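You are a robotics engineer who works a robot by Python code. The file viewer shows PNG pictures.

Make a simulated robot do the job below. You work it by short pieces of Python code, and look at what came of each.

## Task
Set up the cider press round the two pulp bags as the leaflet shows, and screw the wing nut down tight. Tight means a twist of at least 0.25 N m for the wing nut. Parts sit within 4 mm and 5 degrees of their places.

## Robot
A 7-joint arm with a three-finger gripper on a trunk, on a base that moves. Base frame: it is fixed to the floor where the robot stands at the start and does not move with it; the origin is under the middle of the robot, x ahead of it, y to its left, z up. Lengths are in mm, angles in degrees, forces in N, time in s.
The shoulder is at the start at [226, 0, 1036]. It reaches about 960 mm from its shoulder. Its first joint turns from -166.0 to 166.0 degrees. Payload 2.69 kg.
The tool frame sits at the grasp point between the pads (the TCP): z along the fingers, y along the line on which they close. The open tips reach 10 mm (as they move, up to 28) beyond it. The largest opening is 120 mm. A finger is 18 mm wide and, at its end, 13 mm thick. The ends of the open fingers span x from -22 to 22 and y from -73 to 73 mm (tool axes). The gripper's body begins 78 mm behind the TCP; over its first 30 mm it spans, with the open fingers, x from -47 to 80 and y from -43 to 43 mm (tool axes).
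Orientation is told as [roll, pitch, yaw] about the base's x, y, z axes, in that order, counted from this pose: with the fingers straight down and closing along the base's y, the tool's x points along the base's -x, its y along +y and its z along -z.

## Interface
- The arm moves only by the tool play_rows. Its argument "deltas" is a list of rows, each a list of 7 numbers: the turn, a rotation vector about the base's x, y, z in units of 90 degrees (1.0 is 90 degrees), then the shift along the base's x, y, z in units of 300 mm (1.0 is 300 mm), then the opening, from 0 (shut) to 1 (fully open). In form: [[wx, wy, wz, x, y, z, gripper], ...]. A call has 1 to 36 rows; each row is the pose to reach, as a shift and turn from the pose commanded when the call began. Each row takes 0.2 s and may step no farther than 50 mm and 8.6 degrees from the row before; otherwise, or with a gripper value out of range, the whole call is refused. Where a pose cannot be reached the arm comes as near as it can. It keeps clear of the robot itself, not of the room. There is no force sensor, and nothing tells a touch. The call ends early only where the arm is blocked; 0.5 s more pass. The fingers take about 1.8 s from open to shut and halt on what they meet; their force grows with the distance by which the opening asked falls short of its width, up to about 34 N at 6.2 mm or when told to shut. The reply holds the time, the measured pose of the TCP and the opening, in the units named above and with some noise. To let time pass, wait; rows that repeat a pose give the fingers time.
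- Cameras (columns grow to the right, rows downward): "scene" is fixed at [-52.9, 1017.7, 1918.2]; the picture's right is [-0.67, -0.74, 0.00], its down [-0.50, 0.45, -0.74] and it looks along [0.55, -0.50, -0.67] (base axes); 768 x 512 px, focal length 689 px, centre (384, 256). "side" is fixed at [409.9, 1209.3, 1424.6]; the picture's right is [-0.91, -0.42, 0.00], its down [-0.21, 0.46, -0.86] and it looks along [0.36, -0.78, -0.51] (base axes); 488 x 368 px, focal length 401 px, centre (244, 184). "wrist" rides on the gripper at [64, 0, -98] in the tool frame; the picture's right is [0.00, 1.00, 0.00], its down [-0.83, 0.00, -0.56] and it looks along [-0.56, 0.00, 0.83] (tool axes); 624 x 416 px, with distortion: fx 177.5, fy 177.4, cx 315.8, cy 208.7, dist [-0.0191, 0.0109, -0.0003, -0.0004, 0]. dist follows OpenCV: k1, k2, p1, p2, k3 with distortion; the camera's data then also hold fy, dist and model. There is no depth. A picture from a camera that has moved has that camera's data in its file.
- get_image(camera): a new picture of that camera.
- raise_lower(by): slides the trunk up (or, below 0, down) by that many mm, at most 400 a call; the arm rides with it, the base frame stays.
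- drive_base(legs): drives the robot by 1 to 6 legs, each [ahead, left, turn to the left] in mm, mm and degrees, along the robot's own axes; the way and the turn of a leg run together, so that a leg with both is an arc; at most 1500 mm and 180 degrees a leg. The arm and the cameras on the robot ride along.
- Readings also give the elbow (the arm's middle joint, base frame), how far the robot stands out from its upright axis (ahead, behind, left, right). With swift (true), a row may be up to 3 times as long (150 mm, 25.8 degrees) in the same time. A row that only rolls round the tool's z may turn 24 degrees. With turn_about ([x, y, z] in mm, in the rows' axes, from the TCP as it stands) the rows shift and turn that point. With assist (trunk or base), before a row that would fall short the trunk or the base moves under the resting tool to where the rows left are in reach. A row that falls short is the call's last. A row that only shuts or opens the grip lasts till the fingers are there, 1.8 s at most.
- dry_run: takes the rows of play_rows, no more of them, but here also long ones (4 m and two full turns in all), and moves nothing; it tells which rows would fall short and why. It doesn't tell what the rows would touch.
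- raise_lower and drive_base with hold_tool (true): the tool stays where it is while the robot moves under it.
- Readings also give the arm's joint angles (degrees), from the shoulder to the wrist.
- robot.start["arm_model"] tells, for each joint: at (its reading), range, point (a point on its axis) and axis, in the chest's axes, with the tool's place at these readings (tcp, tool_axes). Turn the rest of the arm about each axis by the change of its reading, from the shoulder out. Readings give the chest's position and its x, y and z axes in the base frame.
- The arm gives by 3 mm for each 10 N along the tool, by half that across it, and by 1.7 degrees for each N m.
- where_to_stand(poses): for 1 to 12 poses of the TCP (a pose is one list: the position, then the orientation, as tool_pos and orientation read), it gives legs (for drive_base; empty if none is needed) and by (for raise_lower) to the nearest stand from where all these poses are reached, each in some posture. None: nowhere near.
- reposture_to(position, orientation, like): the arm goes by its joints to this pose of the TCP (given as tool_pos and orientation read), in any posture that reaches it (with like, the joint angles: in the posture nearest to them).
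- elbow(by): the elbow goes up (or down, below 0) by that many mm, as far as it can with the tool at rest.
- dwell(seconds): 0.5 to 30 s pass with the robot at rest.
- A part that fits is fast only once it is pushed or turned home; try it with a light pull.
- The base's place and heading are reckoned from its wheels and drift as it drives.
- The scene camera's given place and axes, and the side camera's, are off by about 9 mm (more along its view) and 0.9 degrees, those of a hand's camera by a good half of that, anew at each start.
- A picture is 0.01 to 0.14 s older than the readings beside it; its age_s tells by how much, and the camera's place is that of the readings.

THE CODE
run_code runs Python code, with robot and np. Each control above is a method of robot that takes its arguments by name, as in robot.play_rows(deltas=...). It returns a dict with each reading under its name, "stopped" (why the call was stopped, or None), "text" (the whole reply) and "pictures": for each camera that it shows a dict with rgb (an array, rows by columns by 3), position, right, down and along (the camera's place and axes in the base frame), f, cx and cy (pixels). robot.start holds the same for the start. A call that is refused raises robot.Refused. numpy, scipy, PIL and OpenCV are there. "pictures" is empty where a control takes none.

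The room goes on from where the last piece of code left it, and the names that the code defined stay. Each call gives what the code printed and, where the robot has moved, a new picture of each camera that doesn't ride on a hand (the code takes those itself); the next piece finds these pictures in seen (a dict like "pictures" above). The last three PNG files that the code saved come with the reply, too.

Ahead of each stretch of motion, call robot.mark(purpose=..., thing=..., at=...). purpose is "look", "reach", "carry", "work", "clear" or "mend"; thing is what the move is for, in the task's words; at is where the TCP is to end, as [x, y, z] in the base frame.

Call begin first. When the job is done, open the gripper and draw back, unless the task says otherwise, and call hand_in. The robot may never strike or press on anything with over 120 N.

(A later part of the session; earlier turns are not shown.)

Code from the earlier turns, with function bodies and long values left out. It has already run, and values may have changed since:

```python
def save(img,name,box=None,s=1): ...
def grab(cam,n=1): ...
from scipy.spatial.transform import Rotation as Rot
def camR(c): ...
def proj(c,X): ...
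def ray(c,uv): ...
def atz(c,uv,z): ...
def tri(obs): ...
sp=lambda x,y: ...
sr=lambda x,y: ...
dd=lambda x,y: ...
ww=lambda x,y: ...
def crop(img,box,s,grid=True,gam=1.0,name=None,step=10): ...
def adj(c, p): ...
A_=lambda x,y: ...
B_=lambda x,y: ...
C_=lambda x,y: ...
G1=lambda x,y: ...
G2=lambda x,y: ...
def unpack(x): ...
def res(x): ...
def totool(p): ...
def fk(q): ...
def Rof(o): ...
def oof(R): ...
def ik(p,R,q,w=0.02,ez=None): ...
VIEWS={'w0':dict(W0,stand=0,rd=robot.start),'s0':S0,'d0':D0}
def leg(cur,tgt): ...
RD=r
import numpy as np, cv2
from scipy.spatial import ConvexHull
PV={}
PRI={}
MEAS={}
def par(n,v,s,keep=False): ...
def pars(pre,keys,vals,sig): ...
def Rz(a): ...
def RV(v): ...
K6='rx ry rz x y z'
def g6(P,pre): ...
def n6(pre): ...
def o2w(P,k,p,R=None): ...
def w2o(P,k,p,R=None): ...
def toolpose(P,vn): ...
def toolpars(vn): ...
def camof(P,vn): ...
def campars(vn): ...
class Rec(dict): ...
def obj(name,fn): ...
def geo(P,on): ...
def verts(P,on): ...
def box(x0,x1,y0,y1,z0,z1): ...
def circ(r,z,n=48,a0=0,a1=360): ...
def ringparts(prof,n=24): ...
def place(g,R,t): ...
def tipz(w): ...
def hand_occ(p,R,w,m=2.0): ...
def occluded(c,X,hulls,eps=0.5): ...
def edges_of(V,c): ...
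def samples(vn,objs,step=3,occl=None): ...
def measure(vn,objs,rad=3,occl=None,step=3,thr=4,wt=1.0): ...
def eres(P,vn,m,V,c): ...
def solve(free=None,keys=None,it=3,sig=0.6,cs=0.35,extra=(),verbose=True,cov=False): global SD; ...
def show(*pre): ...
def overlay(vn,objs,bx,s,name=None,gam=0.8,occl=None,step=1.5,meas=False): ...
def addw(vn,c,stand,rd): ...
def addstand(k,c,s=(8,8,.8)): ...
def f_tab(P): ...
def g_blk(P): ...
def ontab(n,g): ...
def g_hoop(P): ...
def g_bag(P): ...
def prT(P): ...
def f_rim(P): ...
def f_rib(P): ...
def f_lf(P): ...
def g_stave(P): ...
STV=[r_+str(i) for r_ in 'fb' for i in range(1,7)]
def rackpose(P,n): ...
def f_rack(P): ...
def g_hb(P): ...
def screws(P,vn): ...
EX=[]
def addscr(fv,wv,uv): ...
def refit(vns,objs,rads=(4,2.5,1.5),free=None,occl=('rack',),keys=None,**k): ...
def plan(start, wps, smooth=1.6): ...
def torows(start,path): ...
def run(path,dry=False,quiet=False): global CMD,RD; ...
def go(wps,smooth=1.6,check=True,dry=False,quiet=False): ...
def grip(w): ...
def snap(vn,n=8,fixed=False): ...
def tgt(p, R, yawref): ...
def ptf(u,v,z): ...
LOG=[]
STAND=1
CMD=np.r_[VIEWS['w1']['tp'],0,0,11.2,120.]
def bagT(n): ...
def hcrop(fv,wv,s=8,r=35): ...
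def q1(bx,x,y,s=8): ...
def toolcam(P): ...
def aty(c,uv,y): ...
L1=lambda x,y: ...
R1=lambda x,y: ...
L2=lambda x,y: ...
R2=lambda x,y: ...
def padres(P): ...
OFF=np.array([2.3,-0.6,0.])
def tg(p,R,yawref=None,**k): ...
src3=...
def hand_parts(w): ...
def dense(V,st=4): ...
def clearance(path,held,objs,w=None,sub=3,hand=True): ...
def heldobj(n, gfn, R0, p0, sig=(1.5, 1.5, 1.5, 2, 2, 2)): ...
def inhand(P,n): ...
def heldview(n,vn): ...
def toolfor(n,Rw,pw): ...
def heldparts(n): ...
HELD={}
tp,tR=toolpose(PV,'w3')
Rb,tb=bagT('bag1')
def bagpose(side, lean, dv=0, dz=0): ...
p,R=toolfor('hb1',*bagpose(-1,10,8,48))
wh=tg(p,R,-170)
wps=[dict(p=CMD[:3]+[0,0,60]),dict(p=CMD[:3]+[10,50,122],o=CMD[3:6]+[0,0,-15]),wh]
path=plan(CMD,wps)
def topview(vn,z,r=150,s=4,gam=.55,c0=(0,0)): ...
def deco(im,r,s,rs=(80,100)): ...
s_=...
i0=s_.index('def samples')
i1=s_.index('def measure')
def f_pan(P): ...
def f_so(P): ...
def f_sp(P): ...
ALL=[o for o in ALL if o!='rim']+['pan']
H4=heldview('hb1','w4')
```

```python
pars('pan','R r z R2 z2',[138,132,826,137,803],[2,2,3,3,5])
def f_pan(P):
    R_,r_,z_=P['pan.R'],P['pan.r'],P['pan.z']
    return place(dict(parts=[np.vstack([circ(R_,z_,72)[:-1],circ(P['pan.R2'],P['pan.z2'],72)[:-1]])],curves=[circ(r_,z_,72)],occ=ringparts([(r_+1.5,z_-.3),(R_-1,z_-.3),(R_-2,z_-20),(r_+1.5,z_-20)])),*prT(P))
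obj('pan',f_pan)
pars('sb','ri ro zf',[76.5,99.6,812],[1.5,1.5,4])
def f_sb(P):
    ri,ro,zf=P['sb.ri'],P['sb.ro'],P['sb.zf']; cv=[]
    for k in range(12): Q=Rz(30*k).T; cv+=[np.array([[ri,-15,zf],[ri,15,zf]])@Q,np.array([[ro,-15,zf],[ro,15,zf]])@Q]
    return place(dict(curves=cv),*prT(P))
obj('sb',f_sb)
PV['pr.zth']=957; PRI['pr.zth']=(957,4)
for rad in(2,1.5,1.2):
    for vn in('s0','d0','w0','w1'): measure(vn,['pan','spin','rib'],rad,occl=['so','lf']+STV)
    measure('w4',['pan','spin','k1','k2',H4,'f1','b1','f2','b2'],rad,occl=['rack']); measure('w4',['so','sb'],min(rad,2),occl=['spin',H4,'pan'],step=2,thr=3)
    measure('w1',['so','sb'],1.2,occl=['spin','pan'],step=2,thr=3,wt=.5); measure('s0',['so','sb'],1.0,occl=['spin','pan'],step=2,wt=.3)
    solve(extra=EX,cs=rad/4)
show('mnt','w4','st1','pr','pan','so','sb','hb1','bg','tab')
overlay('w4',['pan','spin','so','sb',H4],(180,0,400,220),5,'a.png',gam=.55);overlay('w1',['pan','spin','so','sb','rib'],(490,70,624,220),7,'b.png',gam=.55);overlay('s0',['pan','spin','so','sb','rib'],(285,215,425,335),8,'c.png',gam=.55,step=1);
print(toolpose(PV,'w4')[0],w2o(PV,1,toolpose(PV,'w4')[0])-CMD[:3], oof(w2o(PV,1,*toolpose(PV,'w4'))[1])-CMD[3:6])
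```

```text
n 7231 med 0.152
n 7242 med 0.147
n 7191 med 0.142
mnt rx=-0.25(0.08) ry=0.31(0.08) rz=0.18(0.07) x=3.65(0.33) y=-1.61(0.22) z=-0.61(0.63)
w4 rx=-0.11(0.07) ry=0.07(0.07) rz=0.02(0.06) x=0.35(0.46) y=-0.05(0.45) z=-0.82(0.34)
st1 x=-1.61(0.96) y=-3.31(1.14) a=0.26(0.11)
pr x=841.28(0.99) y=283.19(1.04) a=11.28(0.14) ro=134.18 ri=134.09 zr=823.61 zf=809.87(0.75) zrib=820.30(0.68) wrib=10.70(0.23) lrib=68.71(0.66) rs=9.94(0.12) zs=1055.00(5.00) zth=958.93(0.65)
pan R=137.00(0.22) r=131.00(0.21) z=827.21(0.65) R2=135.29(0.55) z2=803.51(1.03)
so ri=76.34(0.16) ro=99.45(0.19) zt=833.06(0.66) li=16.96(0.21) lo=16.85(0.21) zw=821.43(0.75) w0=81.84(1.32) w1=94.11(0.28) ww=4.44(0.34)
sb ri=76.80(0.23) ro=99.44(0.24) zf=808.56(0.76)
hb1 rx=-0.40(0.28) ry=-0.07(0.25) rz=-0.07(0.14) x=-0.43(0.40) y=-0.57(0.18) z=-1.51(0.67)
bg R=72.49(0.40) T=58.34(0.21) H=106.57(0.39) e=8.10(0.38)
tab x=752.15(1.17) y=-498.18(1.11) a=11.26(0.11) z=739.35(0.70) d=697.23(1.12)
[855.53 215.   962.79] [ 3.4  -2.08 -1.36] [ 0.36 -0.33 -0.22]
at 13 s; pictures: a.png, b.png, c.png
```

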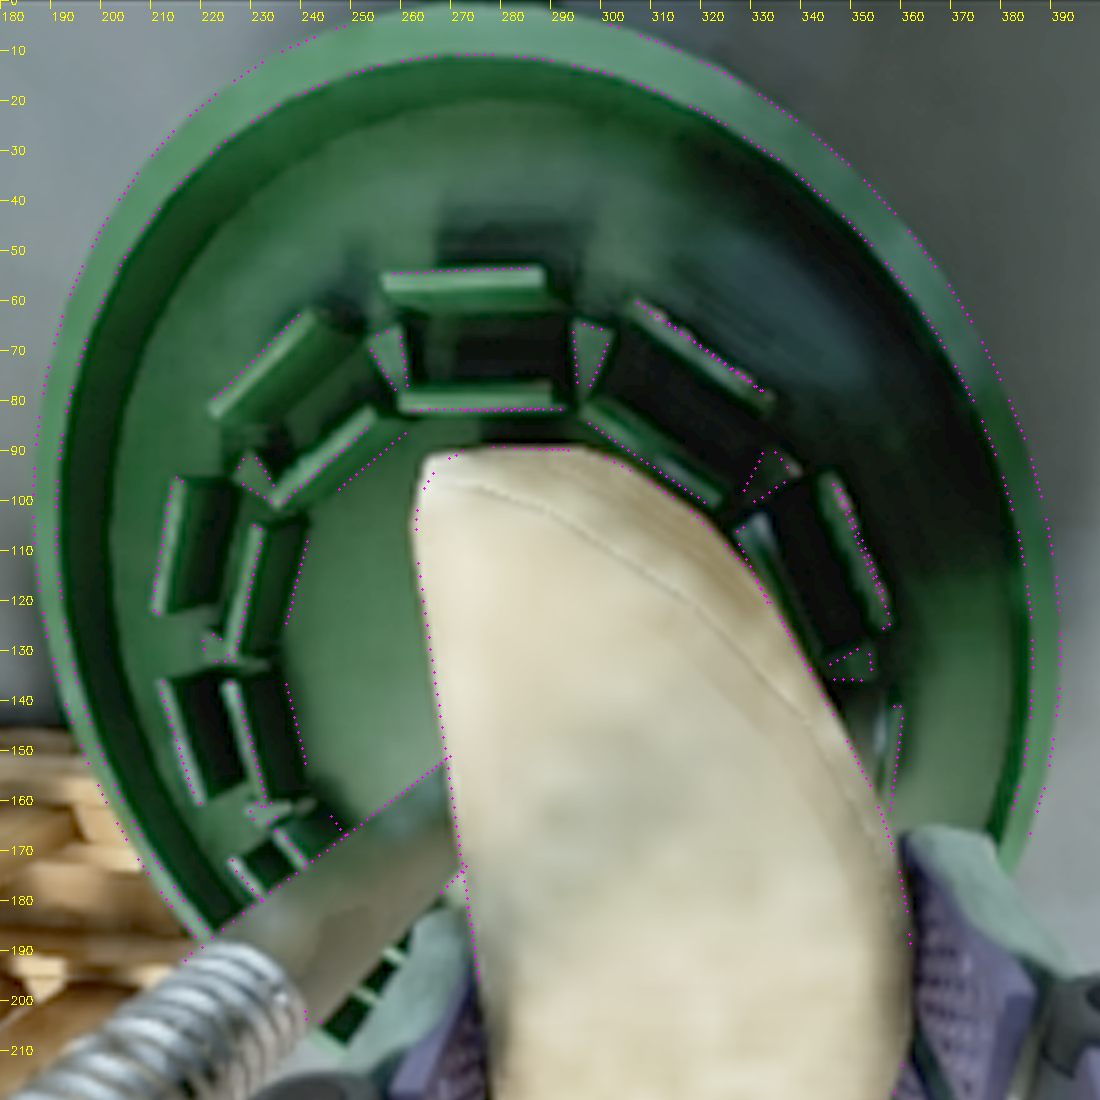

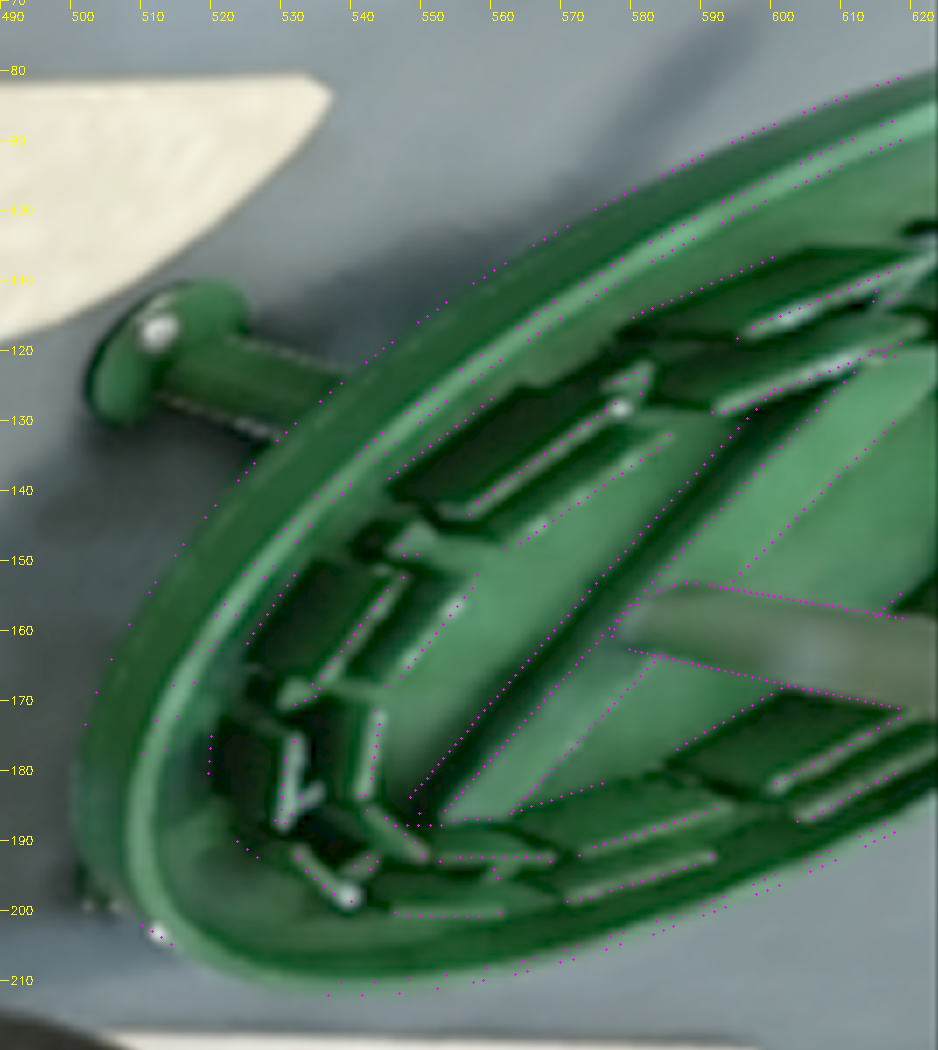

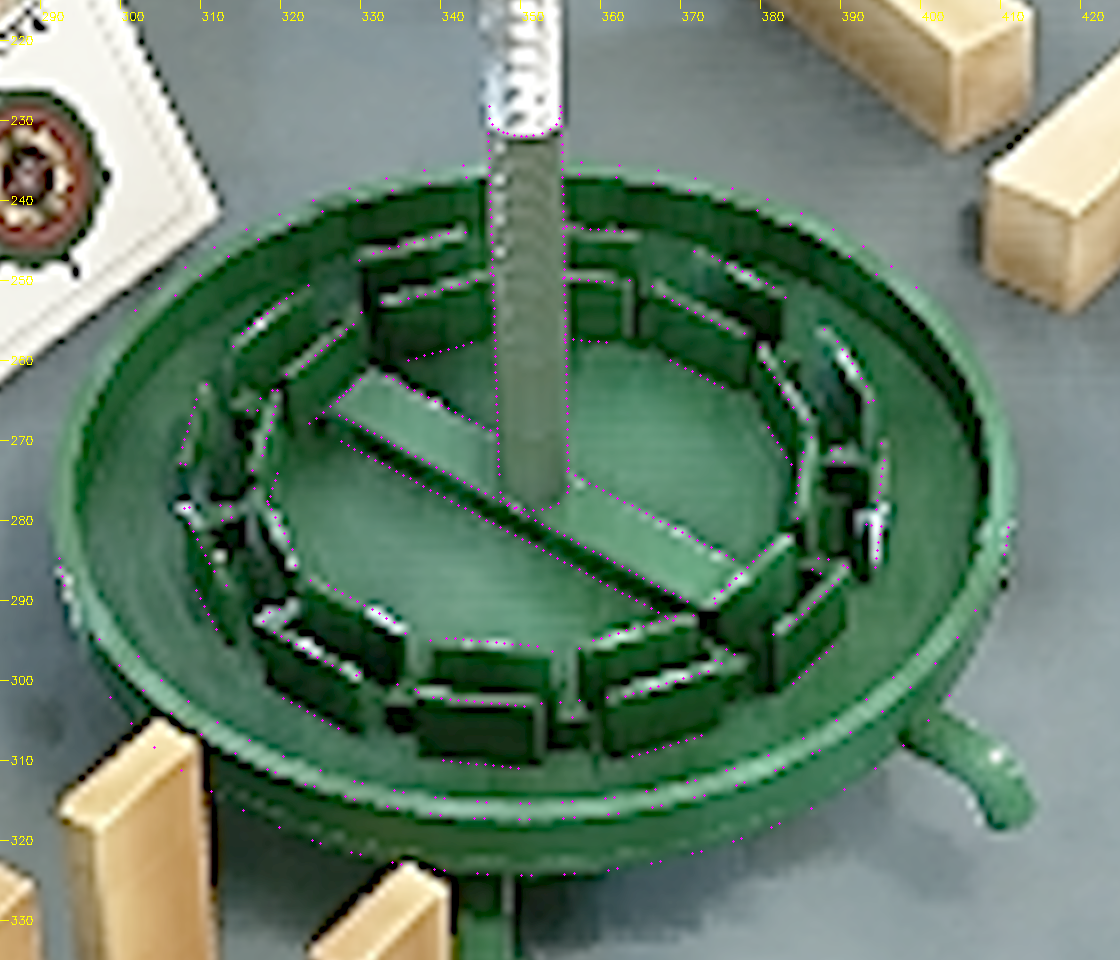

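```python
PV['pr.zs']=1049; PRI['pr.zs']=(1049,0)
def updoff(vn):
    global OFF,OFFR
    p,R=w2o(PV,STAND,*toolpose(PV,vn)); c=VIEWS[vn]['cmd']; OFF=p-c[:3]; OFFR=R@Rof(c[3:6]).T
    return OFF.round(2),np.degrees(Rot.from_matrix(OFFR).as_rotvec()).round(2)
def tg(p,R,yawref=None,**k):
    p2,R2=w2o(PV,STAND,p,R); o=oof(OFFR.T@R2); yr=CMD[5] if yawref is None else yawref; o[2]+=360*np.round((yr-o[2])/360)
    return dict(p=p2-OFF,o=o,**k)
print(updoff('w4'))
for lean in(8,9,10,11):
    wps=[tg(*toolfor('hb1',*bagpose(-1,lean,0,30))),tg(*toolfor('hb1',*bagpose(-1,lean,0,0)),v=15)]
    path=plan(CMD,wps); print(lean,len(path),clearance(path,heldparts('hb1'),['spin','so','rib'],w=63))
```

```text
(array([ 3.4 , -2.08, -1.36]), array([-0.42,  0.26, -0.22]))
8 5 {('hand', 'spin'): (-3.0, 3.0), ('held', 'spin'): (4.1, 3.0), ('held', 'so'): (2.5, 5.0), ('held', 'rib'): (3.5, 5.0)}
9 5 {('hand', 'spin'): (-1.6, 5.0), ('held', 'spin'): (4.2, 4.3), ('held', 'so'): (2.2, 5.0), ('held', 'rib'): (3.7, 5.0)}
10 5 {('hand', 'spin'): (-0.2, 5.0), ('held', 'spin'): (4.4, 3.0), ('held', 'so'): (1.9, 4.7), ('held', 'rib'): (3.8, 5.0)}
11 5 {('hand', 'spin'): (1.0, 4.0), ('held', 'spin'): (4.6, 5.0), ('held', 'so'): (1.6, 5.0), ('held', 'rib'): (3.9, 5.0)}
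at 13 s; pictures: none, as the robot has not moved
```

```python
LEAN=11.5
wps=[tg(*toolfor('hb1',*bagpose(-1,LEAN,1.0,30)),v=25),tg(*toolfor('hb1',*bagpose(-1,LEAN,0.3,-0.7)),v=12)]
go(wps); print(snap('w5',fixed=True))
H5=heldview('hb1','w5'); VIEWS['w5']['mask']=[(360,215,624,330)]
for rad in(2.5,1.5):
    measure('w5',['pan','spin','k1','k2'],rad,occl=['rack',H5]); measure('w5',['so','sb'],1.5,occl=['spin',H5,'pan'],step=2,thr=3); solve(extra=EX,cs=rad/4)
show('w5','mnt','pr'); print(updoff('w5'))
overlay('w5',['pan','spin','so','sb',H5],(120,0,460,300),4,'a.png',gam=.55)
a=overlay('s5',[H5,'spin'],(300,150,420,320),6,gam=.7,occl=['so']); b=overlay('d5',[H5,'spin'],(200,90,290,218),8,gam=.7,occl=['so']); save(np.hstack([a,b[:1020]]),'b.png')
```

```text
t 13.8 cmd [ 854.   224.5  916.   -12.     0.2 -168.9    0. ] err [ 3.1 -0.1  1.2] [-0.23  0.06  0.1 ] w 58.5 q [6.0, 104.3, -85.4, 100.4, -76.3, 80.2, 95.2] ch 1034.8
(array([-1.99, -0.37, -0.17]), array([ 0.07, -0.03,  0.3 ]))
n 8106 med 0.159
n 8107 med 0.153
w5 rx=-0.13(0.06) ry=0.05(0.07) rz=-0.01(0.06) x=0.37(0.37) y=-0.21(0.37) z=-0.23(0.30)
mnt rx=-0.19(0.07) ry=0.25(0.07) rz=0.18(0.06) x=3.79(0.31) y=-1.71(0.20) z=-0.74(0.61)
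pr x=841.06(0.97) y=283.32(1.02) a=11.33(0.12) ro=134.18 ri=134.09 zr=823.61 zf=809.99(0.73) zrib=820.45(0.66) wrib=10.68(0.22) lrib=68.58(0.63) rs=10.00(0.10) zs=1049.00 zth=959.21(0.60)
(array([ 2.44, -0.5 ,  0.9 ]), array([-0.33,  0.1 ,  0.24]))
at 14 s; pictures: scene, side, a.png, b.png
```

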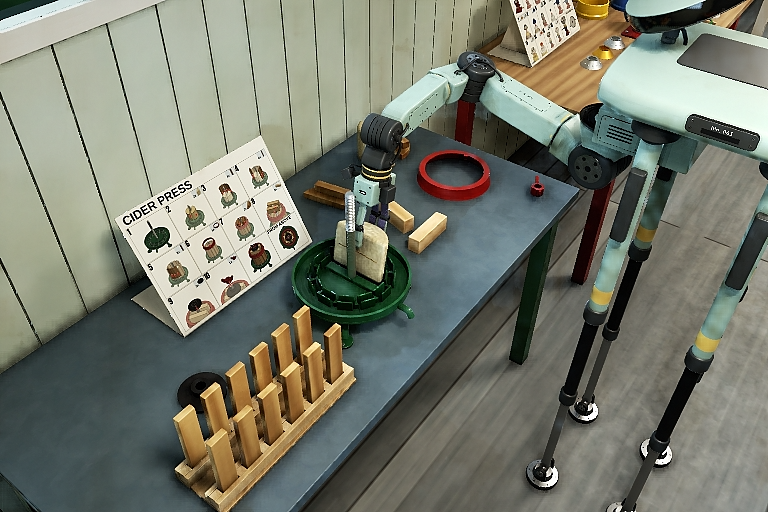

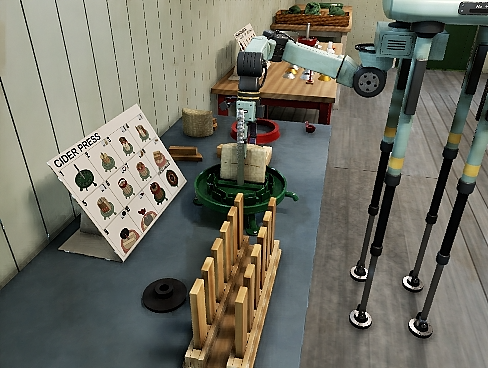

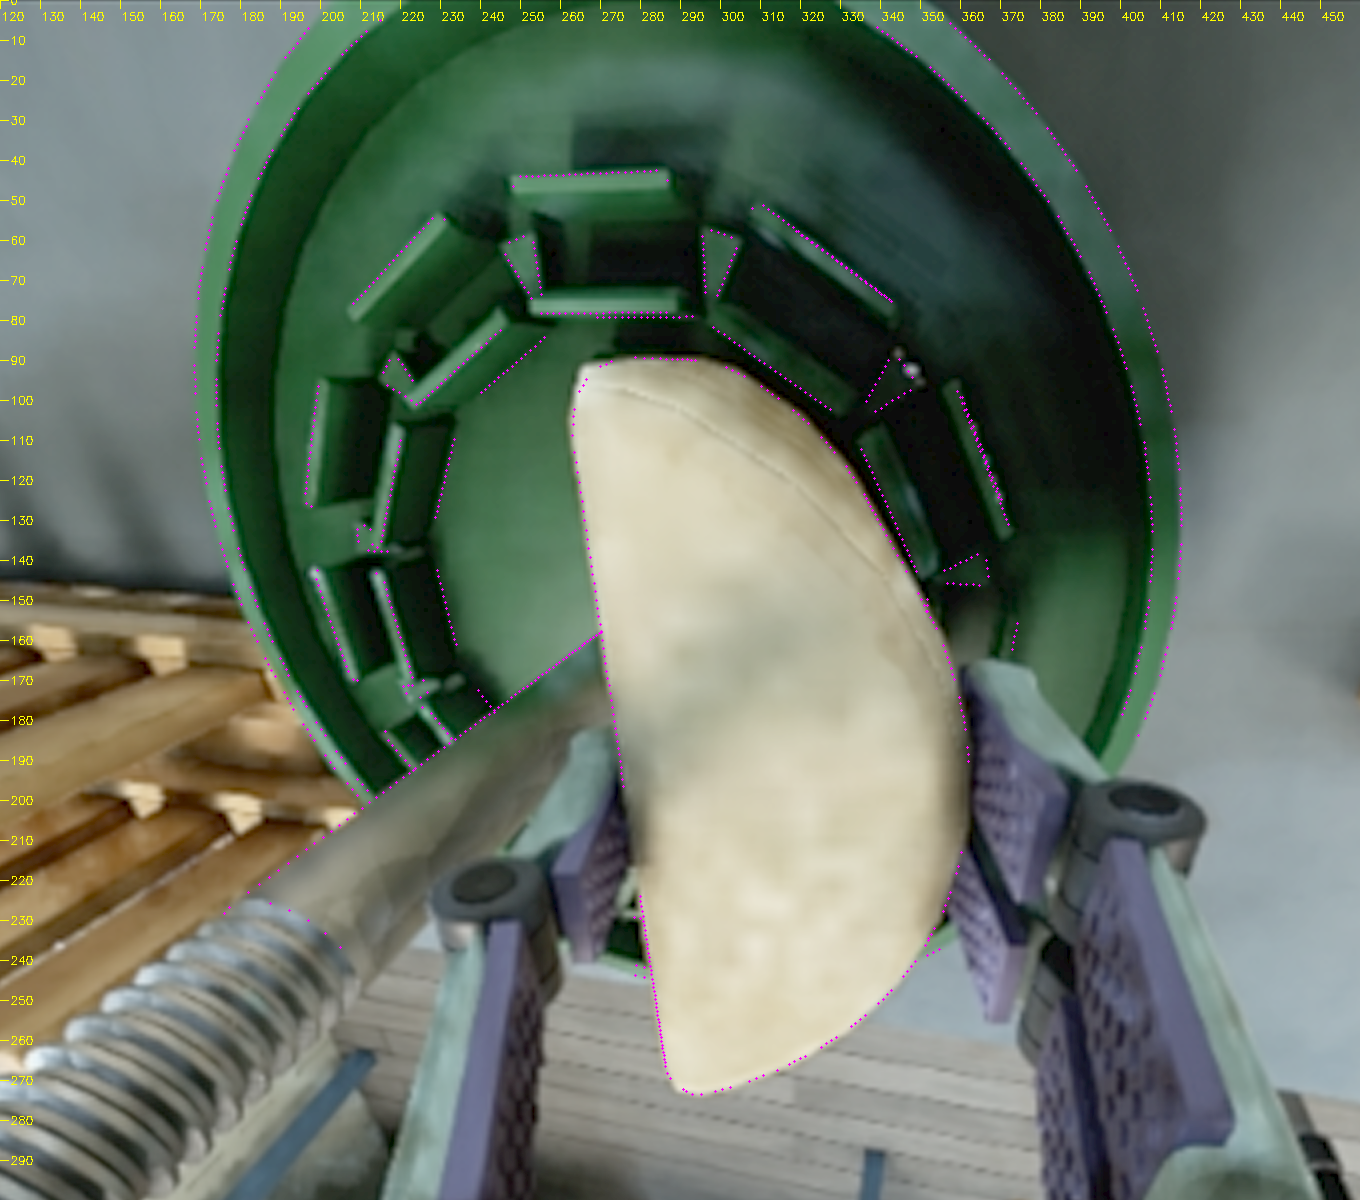

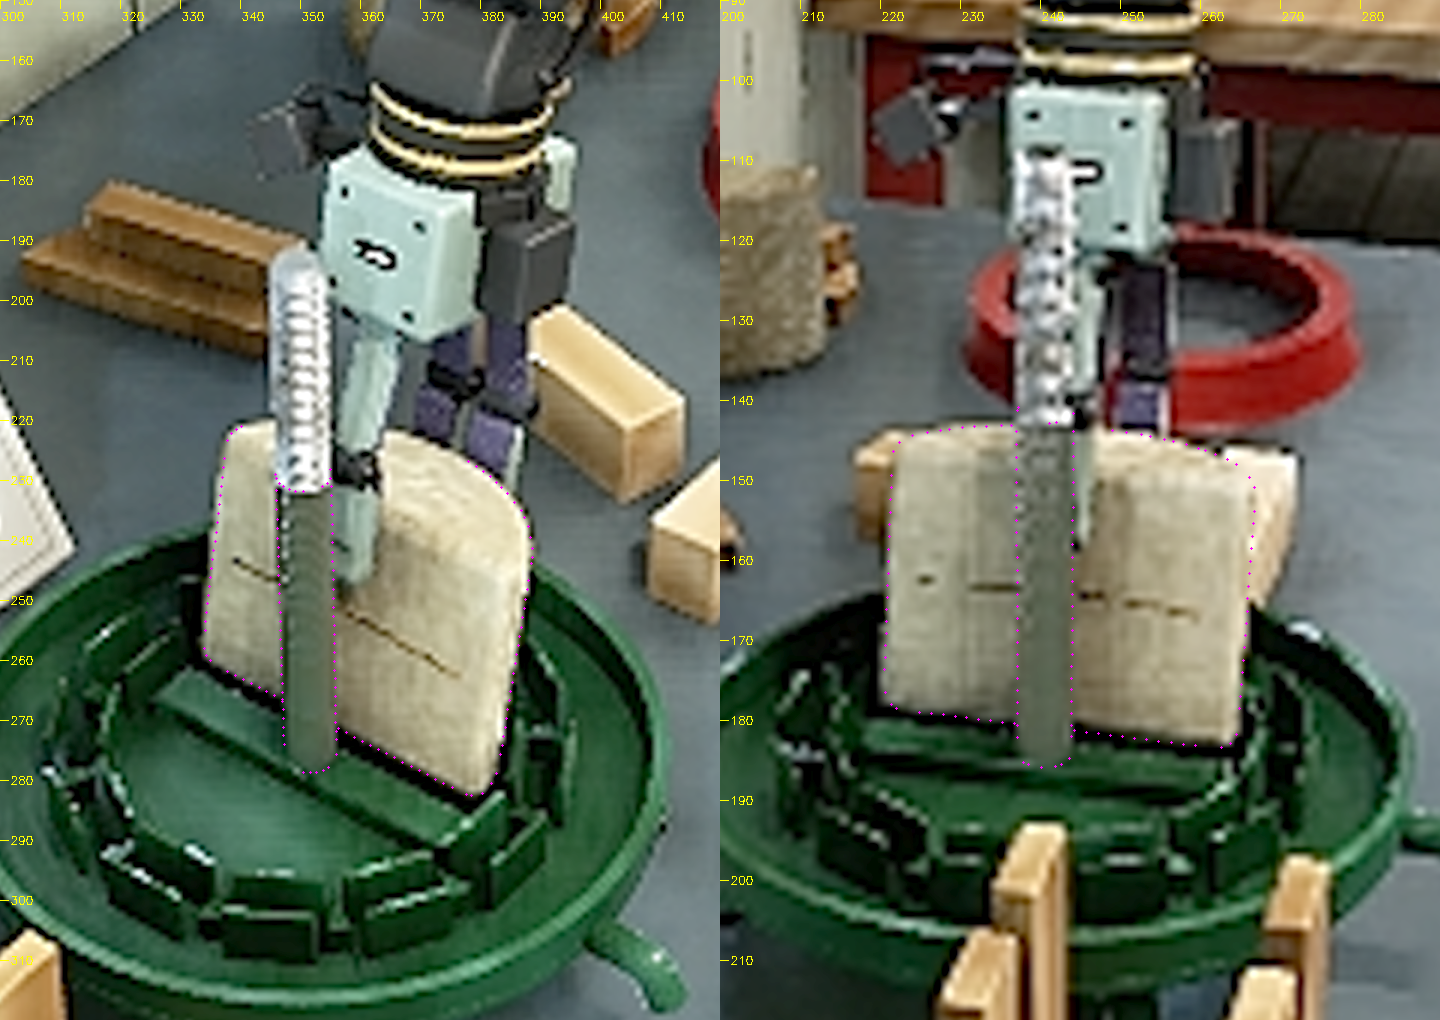

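```python
OFF=np.array([2.8,-1.2,0.]); OFFR=RV([-.25,.05,-.05])
robot.mark(purpose='clear',thing='pulp bag',at=list(map(float,CMD[:3]+[0,-10,50])))
grip(64)
up=-Rof(CMD[3:6])[:,2]
go([dict(p=CMD[:3]+up*48,v=22)])
Rb,tb=bagT('bag2'); pg=Rb@[PV['bg.T']/2,0,PV['bg.H']-3]+tb
robot.mark(purpose='reach',thing='pulp bag',at=list(map(float,pg)))
w=tg(pg+[0,0,62],Rof([0,0,PV['bag2.a']+90]),g=84)
wps=[dict(p=CMD[:3]+[25,-50,8]),w]
print(clearance(plan(CMD,wps),[],['spin','lf','bag2']))
go(wps); print(snap('w6',fixed=True))
overlay('w6',['tab','bag2','h1','h2','hoop','k1','k2','pan'],(0,0,624,330),2.5,'a.png')
save(np.hstack([crop(VIEWS['s6']['rgb'],(300,180,410,320),6,gam=.7),crop(VIEWS['d6']['rgb'],(200,110,290,215),8,gam=.7)]),'b.png')
```

```text
t 14.4 cmd [ 854.   224.5  916.   -12.     0.2 -168.9   64. ] err [ 2.1 -0.5 -1.3] [-0.33  0.04  0.2 ] w 64.5 q [5.8, 104.2, -85.6, 100.3, -76.5, 80.0, 95.2] ch 1034.8
t 15.6 cmd [ 855.8  214.7  962.9  -12.     0.2 -168.9   64. ] err [ 2.1 -0.3 -1.2] [-0.33  0.04  0.2 ] w 64.1 q [7.2, 107.5, -81.4, 99.1, -72.3, 83.6, 94.0] ch 1034.8
{('hand', 'spin'): (9.7, 0.0)}
t 19.0 cmd [1247.9 -137.4  905.1   -0.2    0.1 -172.    84. ] err [ 1.4 -3.4 -2.6] [ 0.17 -0.09  0.15] w 83.6 q [29.2, 99.5, -89.9, 53.4, -82.2, 95.5, 27.7] ch 1037.8
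(array([-1.13,  0.57,  2.15]), array([-0.18,  0.04,  0.2 ]))
at 19 s; pictures: scene, side, a.png, b.png
```

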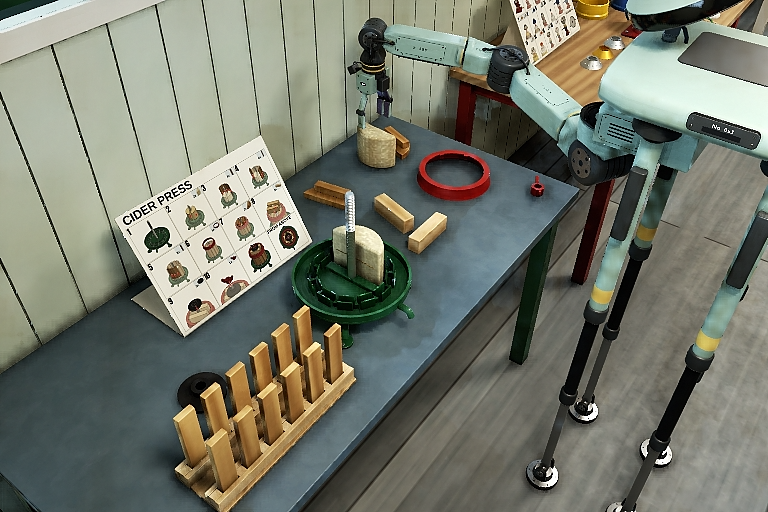

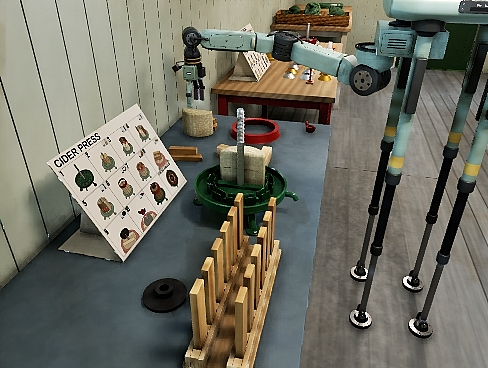

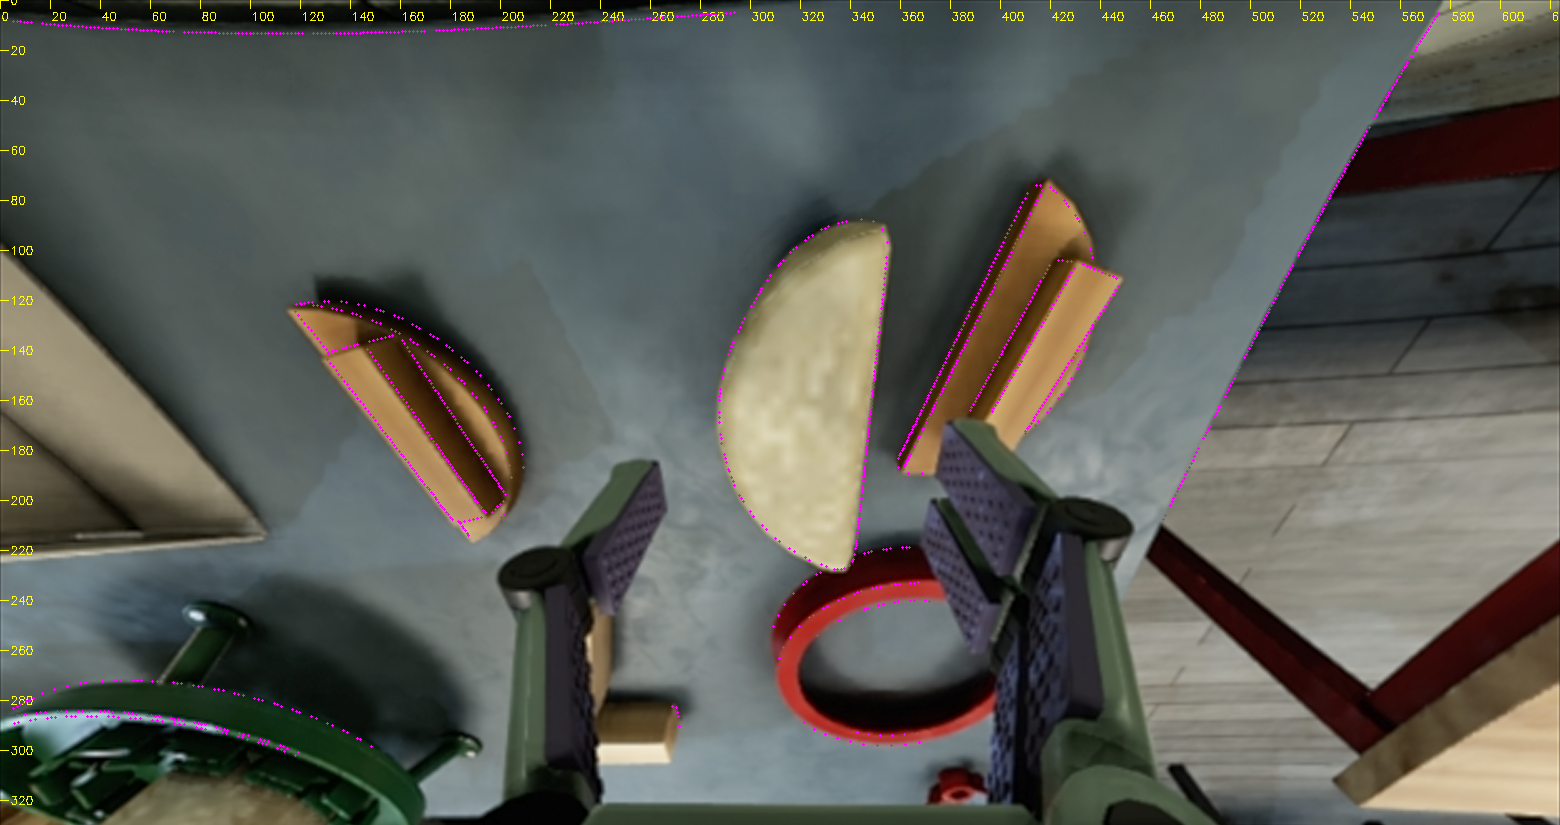

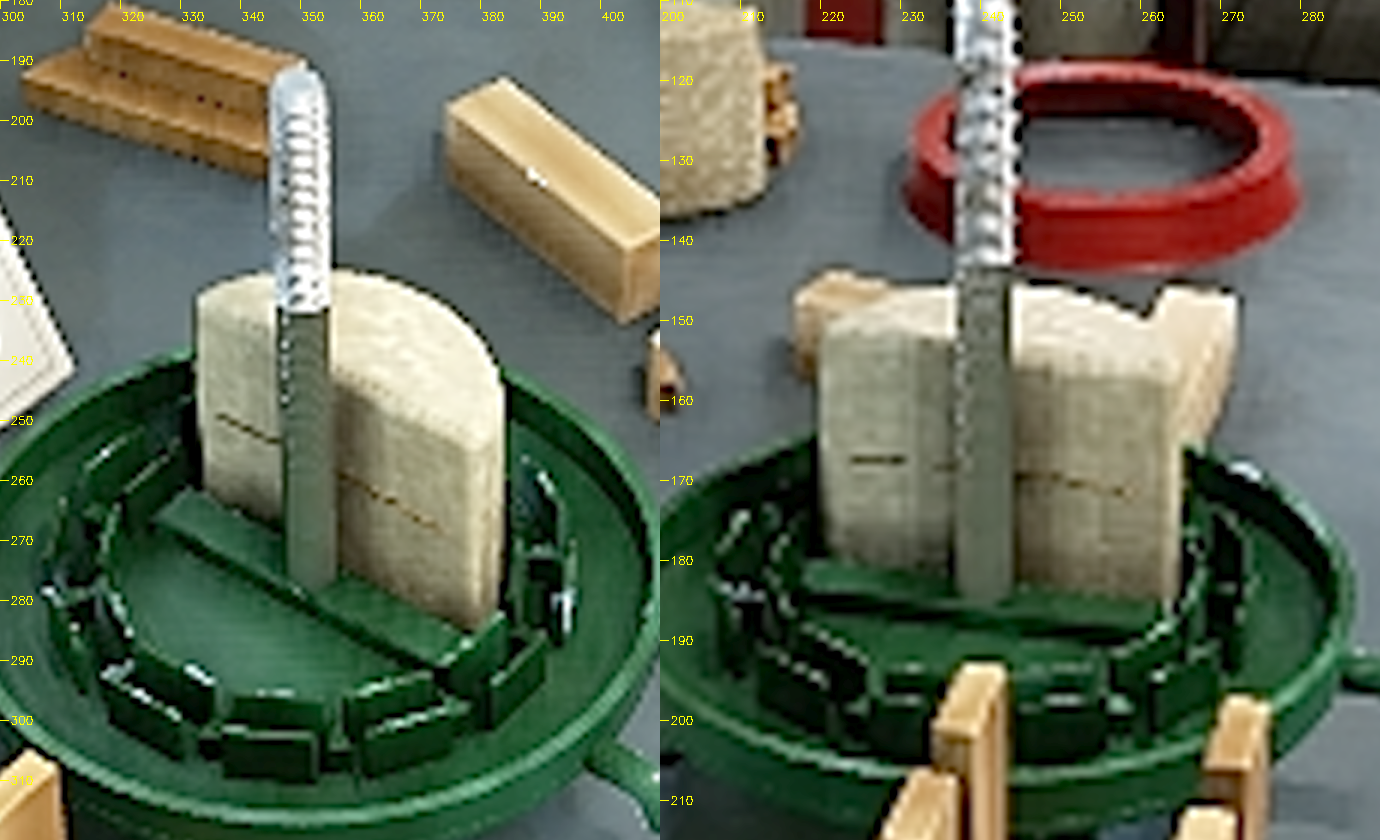

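```python
def f_tab(P):
    ln=np.linspace
    return place(dict(curves=[ln([0,0,0],[0,1400,0],29),ln([0,0,0],[690,0,0],15)]),Rz(P['tab.a']),np.array([P['tab.x'],P['tab.y'],P['tab.z']]))
obj('tab',f_tab)
for vn in sorted({k[0] for k in MEAS if k[1]=='tab'}): measure(vn,['tab'],1.5,occl=['lf','rack','bag2','hoop']+STV)
def inpress(n,g,u,v,z,a,sig=(3,3,2,3,1.5,1.5)):
    pars(n,'u v z a rx ry',[u,v,z,a,0,0],sig)
    def f(P):
        Rp,t=prT(P); return place(g(P),Rp@RV([P[n+'.rx'],P[n+'.ry'],0])@Rz(P[n+'.a']),Rp@[P[n+'.u'],P[n+'.v'],P['pr.zf']+P[n+'.z']]+t)
    obj(n,f)
inpress('pb1',g_bag,0,-14,0,-90)
for rad in(2.5,1.5):
    measure('w6',['tab','bag2','h1','h2','hoop','pan'],rad,occl=['pb1']); solve(extra=EX,cs=rad/4)
for rad in(2,1.2):
    for vn in('s6','d6'): measure(vn,['pb1'],rad,occl=['so','spin','rib','pan'],step=2)
    solve(free=['pb1'],cs=.4)
show('pb1','w6','mnt','st1','tab','bag2','h1','h2','hb','bg'); print(updoff('w6'))
overlay('w6',['tab','bag2','h1','h2','hoop','pan'],(90,50,480,310),3.8,'a.png');
```

```text
n 8554 med 0.16
n 8553 med 0.154
n 8659 med 0.152
n 8659 med 0.152
pb1 u=-0.19(0.66) v=-13.99(1.00) z=0.06(0.64) a=-90.07(0.48) rx=-0.25(0.71) ry=-0.22(0.61)
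w6 rx=-0.14 ry=0.16 rz=-0.14 x=0.19 y=0.06 z=0.01
mnt rx=-0.15 ry=0.29 rz=0.16 x=3.90 y=-1.74 z=-0.79
st1 x=-1.97 y=-2.92 a=0.23
tab x=751.93 y=-497.31 a=11.26 z=739.89 d=696.64
bag2 x=1251.26 y=-166.70 a=97.11
h1 x=1170.31 y=95.06 a=-68.23
h2 x=1271.91 y=-224.35 a=-98.95
hb R=76.68 d=11.51 t=16.01 hx=32.12 hw=23.08 hl=102.97 H=38.27
bg R=72.48 T=58.29 H=105.94 e=7.94
(array([ 1.04, -3.02, -1.55]), array([-0.06,  0.09,  0.11]))
at 19 s; pictures: a.png
```

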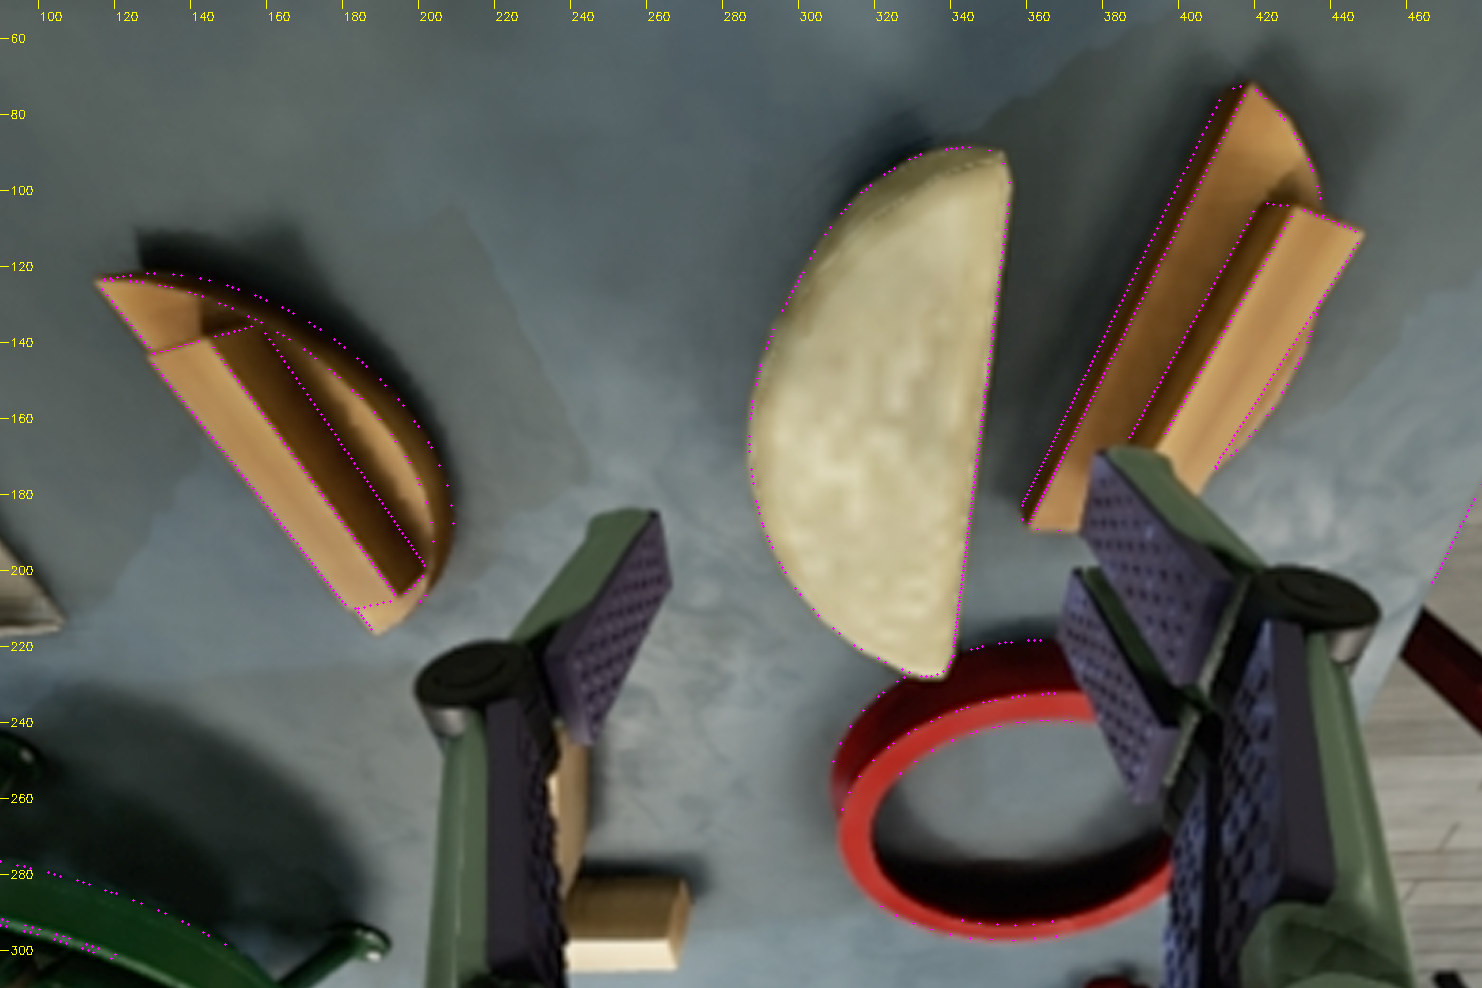

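```python
Rb,tb=bagT('bag2'); pg=Rb@[PV['bg.T']/2,0,PV['bg.H']-3]+tb
OFF[2]+=1.0
go([tg(pg,Rof([0,0,PV['bag2.a']+90]),g=74,v=35)]); grip(0)
print(snap('w7'))
for rad in(2,1.5):
    measure('w7',['tab','h1','h2','hoop'],rad,occl=['bag2']); solve(extra=EX,cs=rad/4)
tp,tR=toolpose(PV,'w7'); Rb,tb=bagT('bag2'); print(tR.T@Rb,tR.T@(tb-tp)); print(updoff('w7'))
heldobj('hb2',g_bag,tR.T@Rb,tR.T@(tb-tp))
OFF=np.array([3.2,-1.5,-1.]); OFFR=RV([-.3,.15,0])
wh=tg(*toolfor('hb2',*bagpose(1,11.5,7,46)))
o0=np.array([0,0,wh['o'][2]])
def pw(u,v,z): return w2o(PV,STAND,ptf(u,v,z))-OFF
wps=[dict(p=CMD[:3]+[0,0,45]),dict(p=pw(240,-425,945),o=o0),dict(p=pw(-150,-135,965)),dict(p=pw(-160,10,965)),dict(p=pw(-95,78,965),o=(o0+wh['o'])/2),wh]
path=plan(CMD,wps); print(len(path),clearance(path,heldparts('hb2'),['spin','pan','so','pb1','lf','h1','h2','k1','k2','hoop','f1','b1'],w=59))
def armcheck(path,ch=None):
    q=np.array(RD['joint angles']); Rc=np.array(RD['chest axes']).T; pc=np.array(RD['chest position']); out=[]
    for x in path:
        q,e=ik(Rc.T@(x[:3]-pc),Rc.T@Rof(x[3:6]),q); pts=fk(q)[2]@Rc.T+pc; out.append((q,e,pts[3],pts[5]))
    return out
for q,e,el,wr in armcheck(path)[::3]: print(q.round(0),round(e,1),el.round(0),wr.round(0))
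print([ (np.round(fk(np.array(l[4]))[2][3][2]+1036),np.round(fk(np.array(l[4]))[2][5][2]+1036)) for l in LOG]); go(wps,dry=True)
```

```text
t 20.6 cmd [1249.2 -135.4  843.4   -0.     0.1 -173.2   74. ] err [ 1.6  0.8 -1.6] [ 0.05  0.   -0.27] w 74.1 q [29.4, 95.0, -92.5, 55.1, -84.4, 90.9, 30.1] ch 1037.8
t 21.6 cmd [1249.2 -135.4  843.4   -0.     0.1 -173.2    0. ] err [ 1.1 -1.9 -0.7] [-0.16  0.08 -0.07] w 59.0 q [29.5, 95.1, -92.6, 55.3, -84.5, 90.9, 30.3] ch 1037.8
(array([-1.09,  1.12, -0.24]), array([-0.05, -0.13,  0.15]))
n 9132 med 0.156
n 9135 med 0.15
[[-0.   -1.   -0.  ]
 [-1.    0.    0.01]
 [-0.01  0.   -1.  ]] [  0.24  29.73 103.02]
(array([ 0.81, -1.62, -0.76]), array([-0.39,  0.11, -0.07]))
23 {('held', 'so'): (23.2, 23.0), ('held', 'pb1'): (12.7, 18.3), ('hand', 'spin'): (10.5, 23.0), ('hand', 'pb1'): (29.2, 19.7), ('held', 'spin'): (12.4, 23.0), ('held', 'pan'): (28.6, 23.0)}
[ 29.  96. -92.  55. -84.  92.  30.] 0.0 [ 941. -324. 1076.] [1249. -136. 1093.]
[ 35. 103. -86.  75. -78.  97.  42.] 0.0 [ 925. -352. 1122.] [1171.  -92. 1172.]
[ 37. 106. -82.  98. -73.  95.  62.] 0.0 [ 914. -365. 1142.] [1049.  -33. 1186.]
[ 32. 110. -79. 113. -68.  92.  83.] 0.0 [ 916. -334. 1165.] [ 925.   27. 1192.]
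[ 19. 115. -78. 119. -63.  88. 103.] 0.0 [ 915. -257. 1195.] [ 801.   86. 1198.]
[ -2. 118. -83. 112. -61.  86. 114.] 0.0 [ 889. -141. 1212.] [ 708.  172. 1201.]
[-24. 115. -94.  82. -65.  93. 106.] 0.0 [ 837.  -25. 1185.] [ 704.  311. 1201.]
[ -38.  109. -102.   44.  -70.  106.   81.] 0.0 [ 787.   38. 1147.] [ 805.  396. 1194.]
[(np.float64(1156.0), np.float64(1144.0)), (np.float64(1130.0), np.float64(1078.0)), (np.float64(1131.0), np.float64(1078.0)), (np.float64(1154.0), np.float64(1195.0)), (np.float64(1128.0), np.float64(1148.0)), (np.float64(1127.0), np.float64(1146.0)), (np.float64(1149.0), np.float64(1194.0)), (np.float64(1095.0), np.float64(1136.0)), (np.float64(1066.0), np.float64(1074.0)), (np.float64(1066.0), np.float64(1075.0))]
23 rows every row is in reach
at 22 s; pictures: scene, side
```

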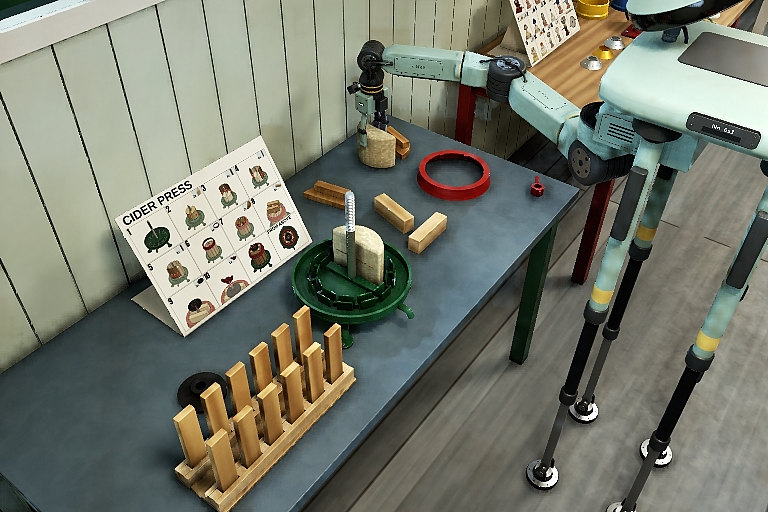

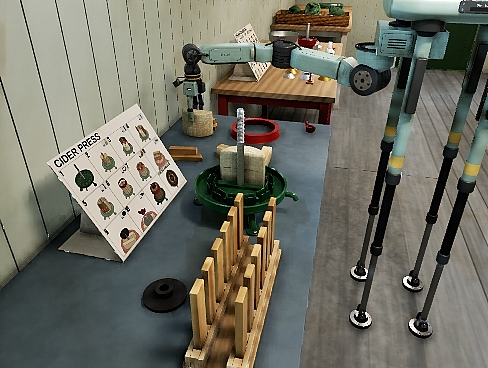

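```python
wps=[dict(p=CMD[:3]+[0,0,45]),dict(p=pw(240,-425,945),o=o0),dict(p=pw(-155,-135,967)),dict(p=pw(-168,25,967)),dict(p=pw(-105,88,967),o=(o0+wh['o'])/2),dict(wh,v=38)]
path=plan(CMD,wps); print(len(path),clearance(path,heldparts('hb2'),['spin','pan','so','pb1','f1','b1'],w=59))
robot.mark(purpose='carry',thing='pulp bag',at=list(map(float,wh['p']-[0,0,46])))
go(wps); print(snap('w8',16,fixed=True), RD['elbow'])
H8=heldview('hb2','w8'); VIEWS['w8']['mask']=[(0,215,280,330)]
for rad in(3,1.5):
    measure('w8',['pan','spin','pb1','k1','k2',H8,'f1','b1','f2','b2'],rad,occl=['rack','so']); measure('w8',['so','sb'],1.5,occl=['spin',H8,'pan','pb1'],step=2,thr=3); solve(extra=EX,cs=rad/4)
show('w8','mnt','pr','hb2','pb1'); print(updoff('w8'))
overlay('w8',['pan','spin','so','sb','pb1',H8],(160,0,560,300),3.7,'a.png',gam=.55);
```

```text
25 {('held', 'pb1'): (26.1, 19.3), ('held', 'so'): (23.2, 25.0), ('held', 'spin'): (12.4, 25.0), ('hand', 'spin'): (10.5, 25.0), ('held', 'pan'): (28.6, 25.0)}
t 27.7 cmd [ 828.4  355.2  962.1   11.6    0.2 -169.1    0. ] err [ 0.5  0.6 -2.1] [-0.33 -0.07 -0.28] w 59.0 q [-40.0, 106.7, -99.4, 38.3, -75.0, 108.9, 78.0] ch 1037.1
(array([-0.93, -0.11,  1.18]), array([0.19, 0.  , 0.25])) [778.5, 46.1, 1137.6]
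n 9929 med 0.162
n 9937 med 0.152
w8 rx=0.08(0.06) ry=0.08(0.07) rz=-0.06(0.05) x=0.33(0.35) y=-0.08(0.37) z=0.40(0.31)
mnt rx=-0.10(0.06) ry=0.24(0.05) rz=0.16(0.05) x=3.91(0.29) y=-1.82(0.17) z=-0.66(0.57)
pr x=841.00(0.92) y=283.32(0.95) a=11.33(0.11) ro=134.18 ri=134.09 zr=823.61 zf=809.96(0.64) zrib=820.41(0.57) wrib=10.66(0.22) lrib=68.54(0.62) rs=10.06(0.09) zs=1049.00 zth=959.24(0.54)
hb2 rx=0.10(0.23) ry=-0.31(0.22) rz=0.49(0.12) x=0.22(0.33) y=-1.33(0.15) z=-0.42(0.58)
pb1 u=-0.73(0.35) v=-14.09(0.78) z=0.23(0.64) a=-89.88(0.46) rx=-0.53(0.51) ry=-0.07(0.27)
(array([ 0.4 ,  0.49, -1.08]), array([-0.16,  0.01, -0.21]))
at 28 s; pictures: scene, side, a.png
```

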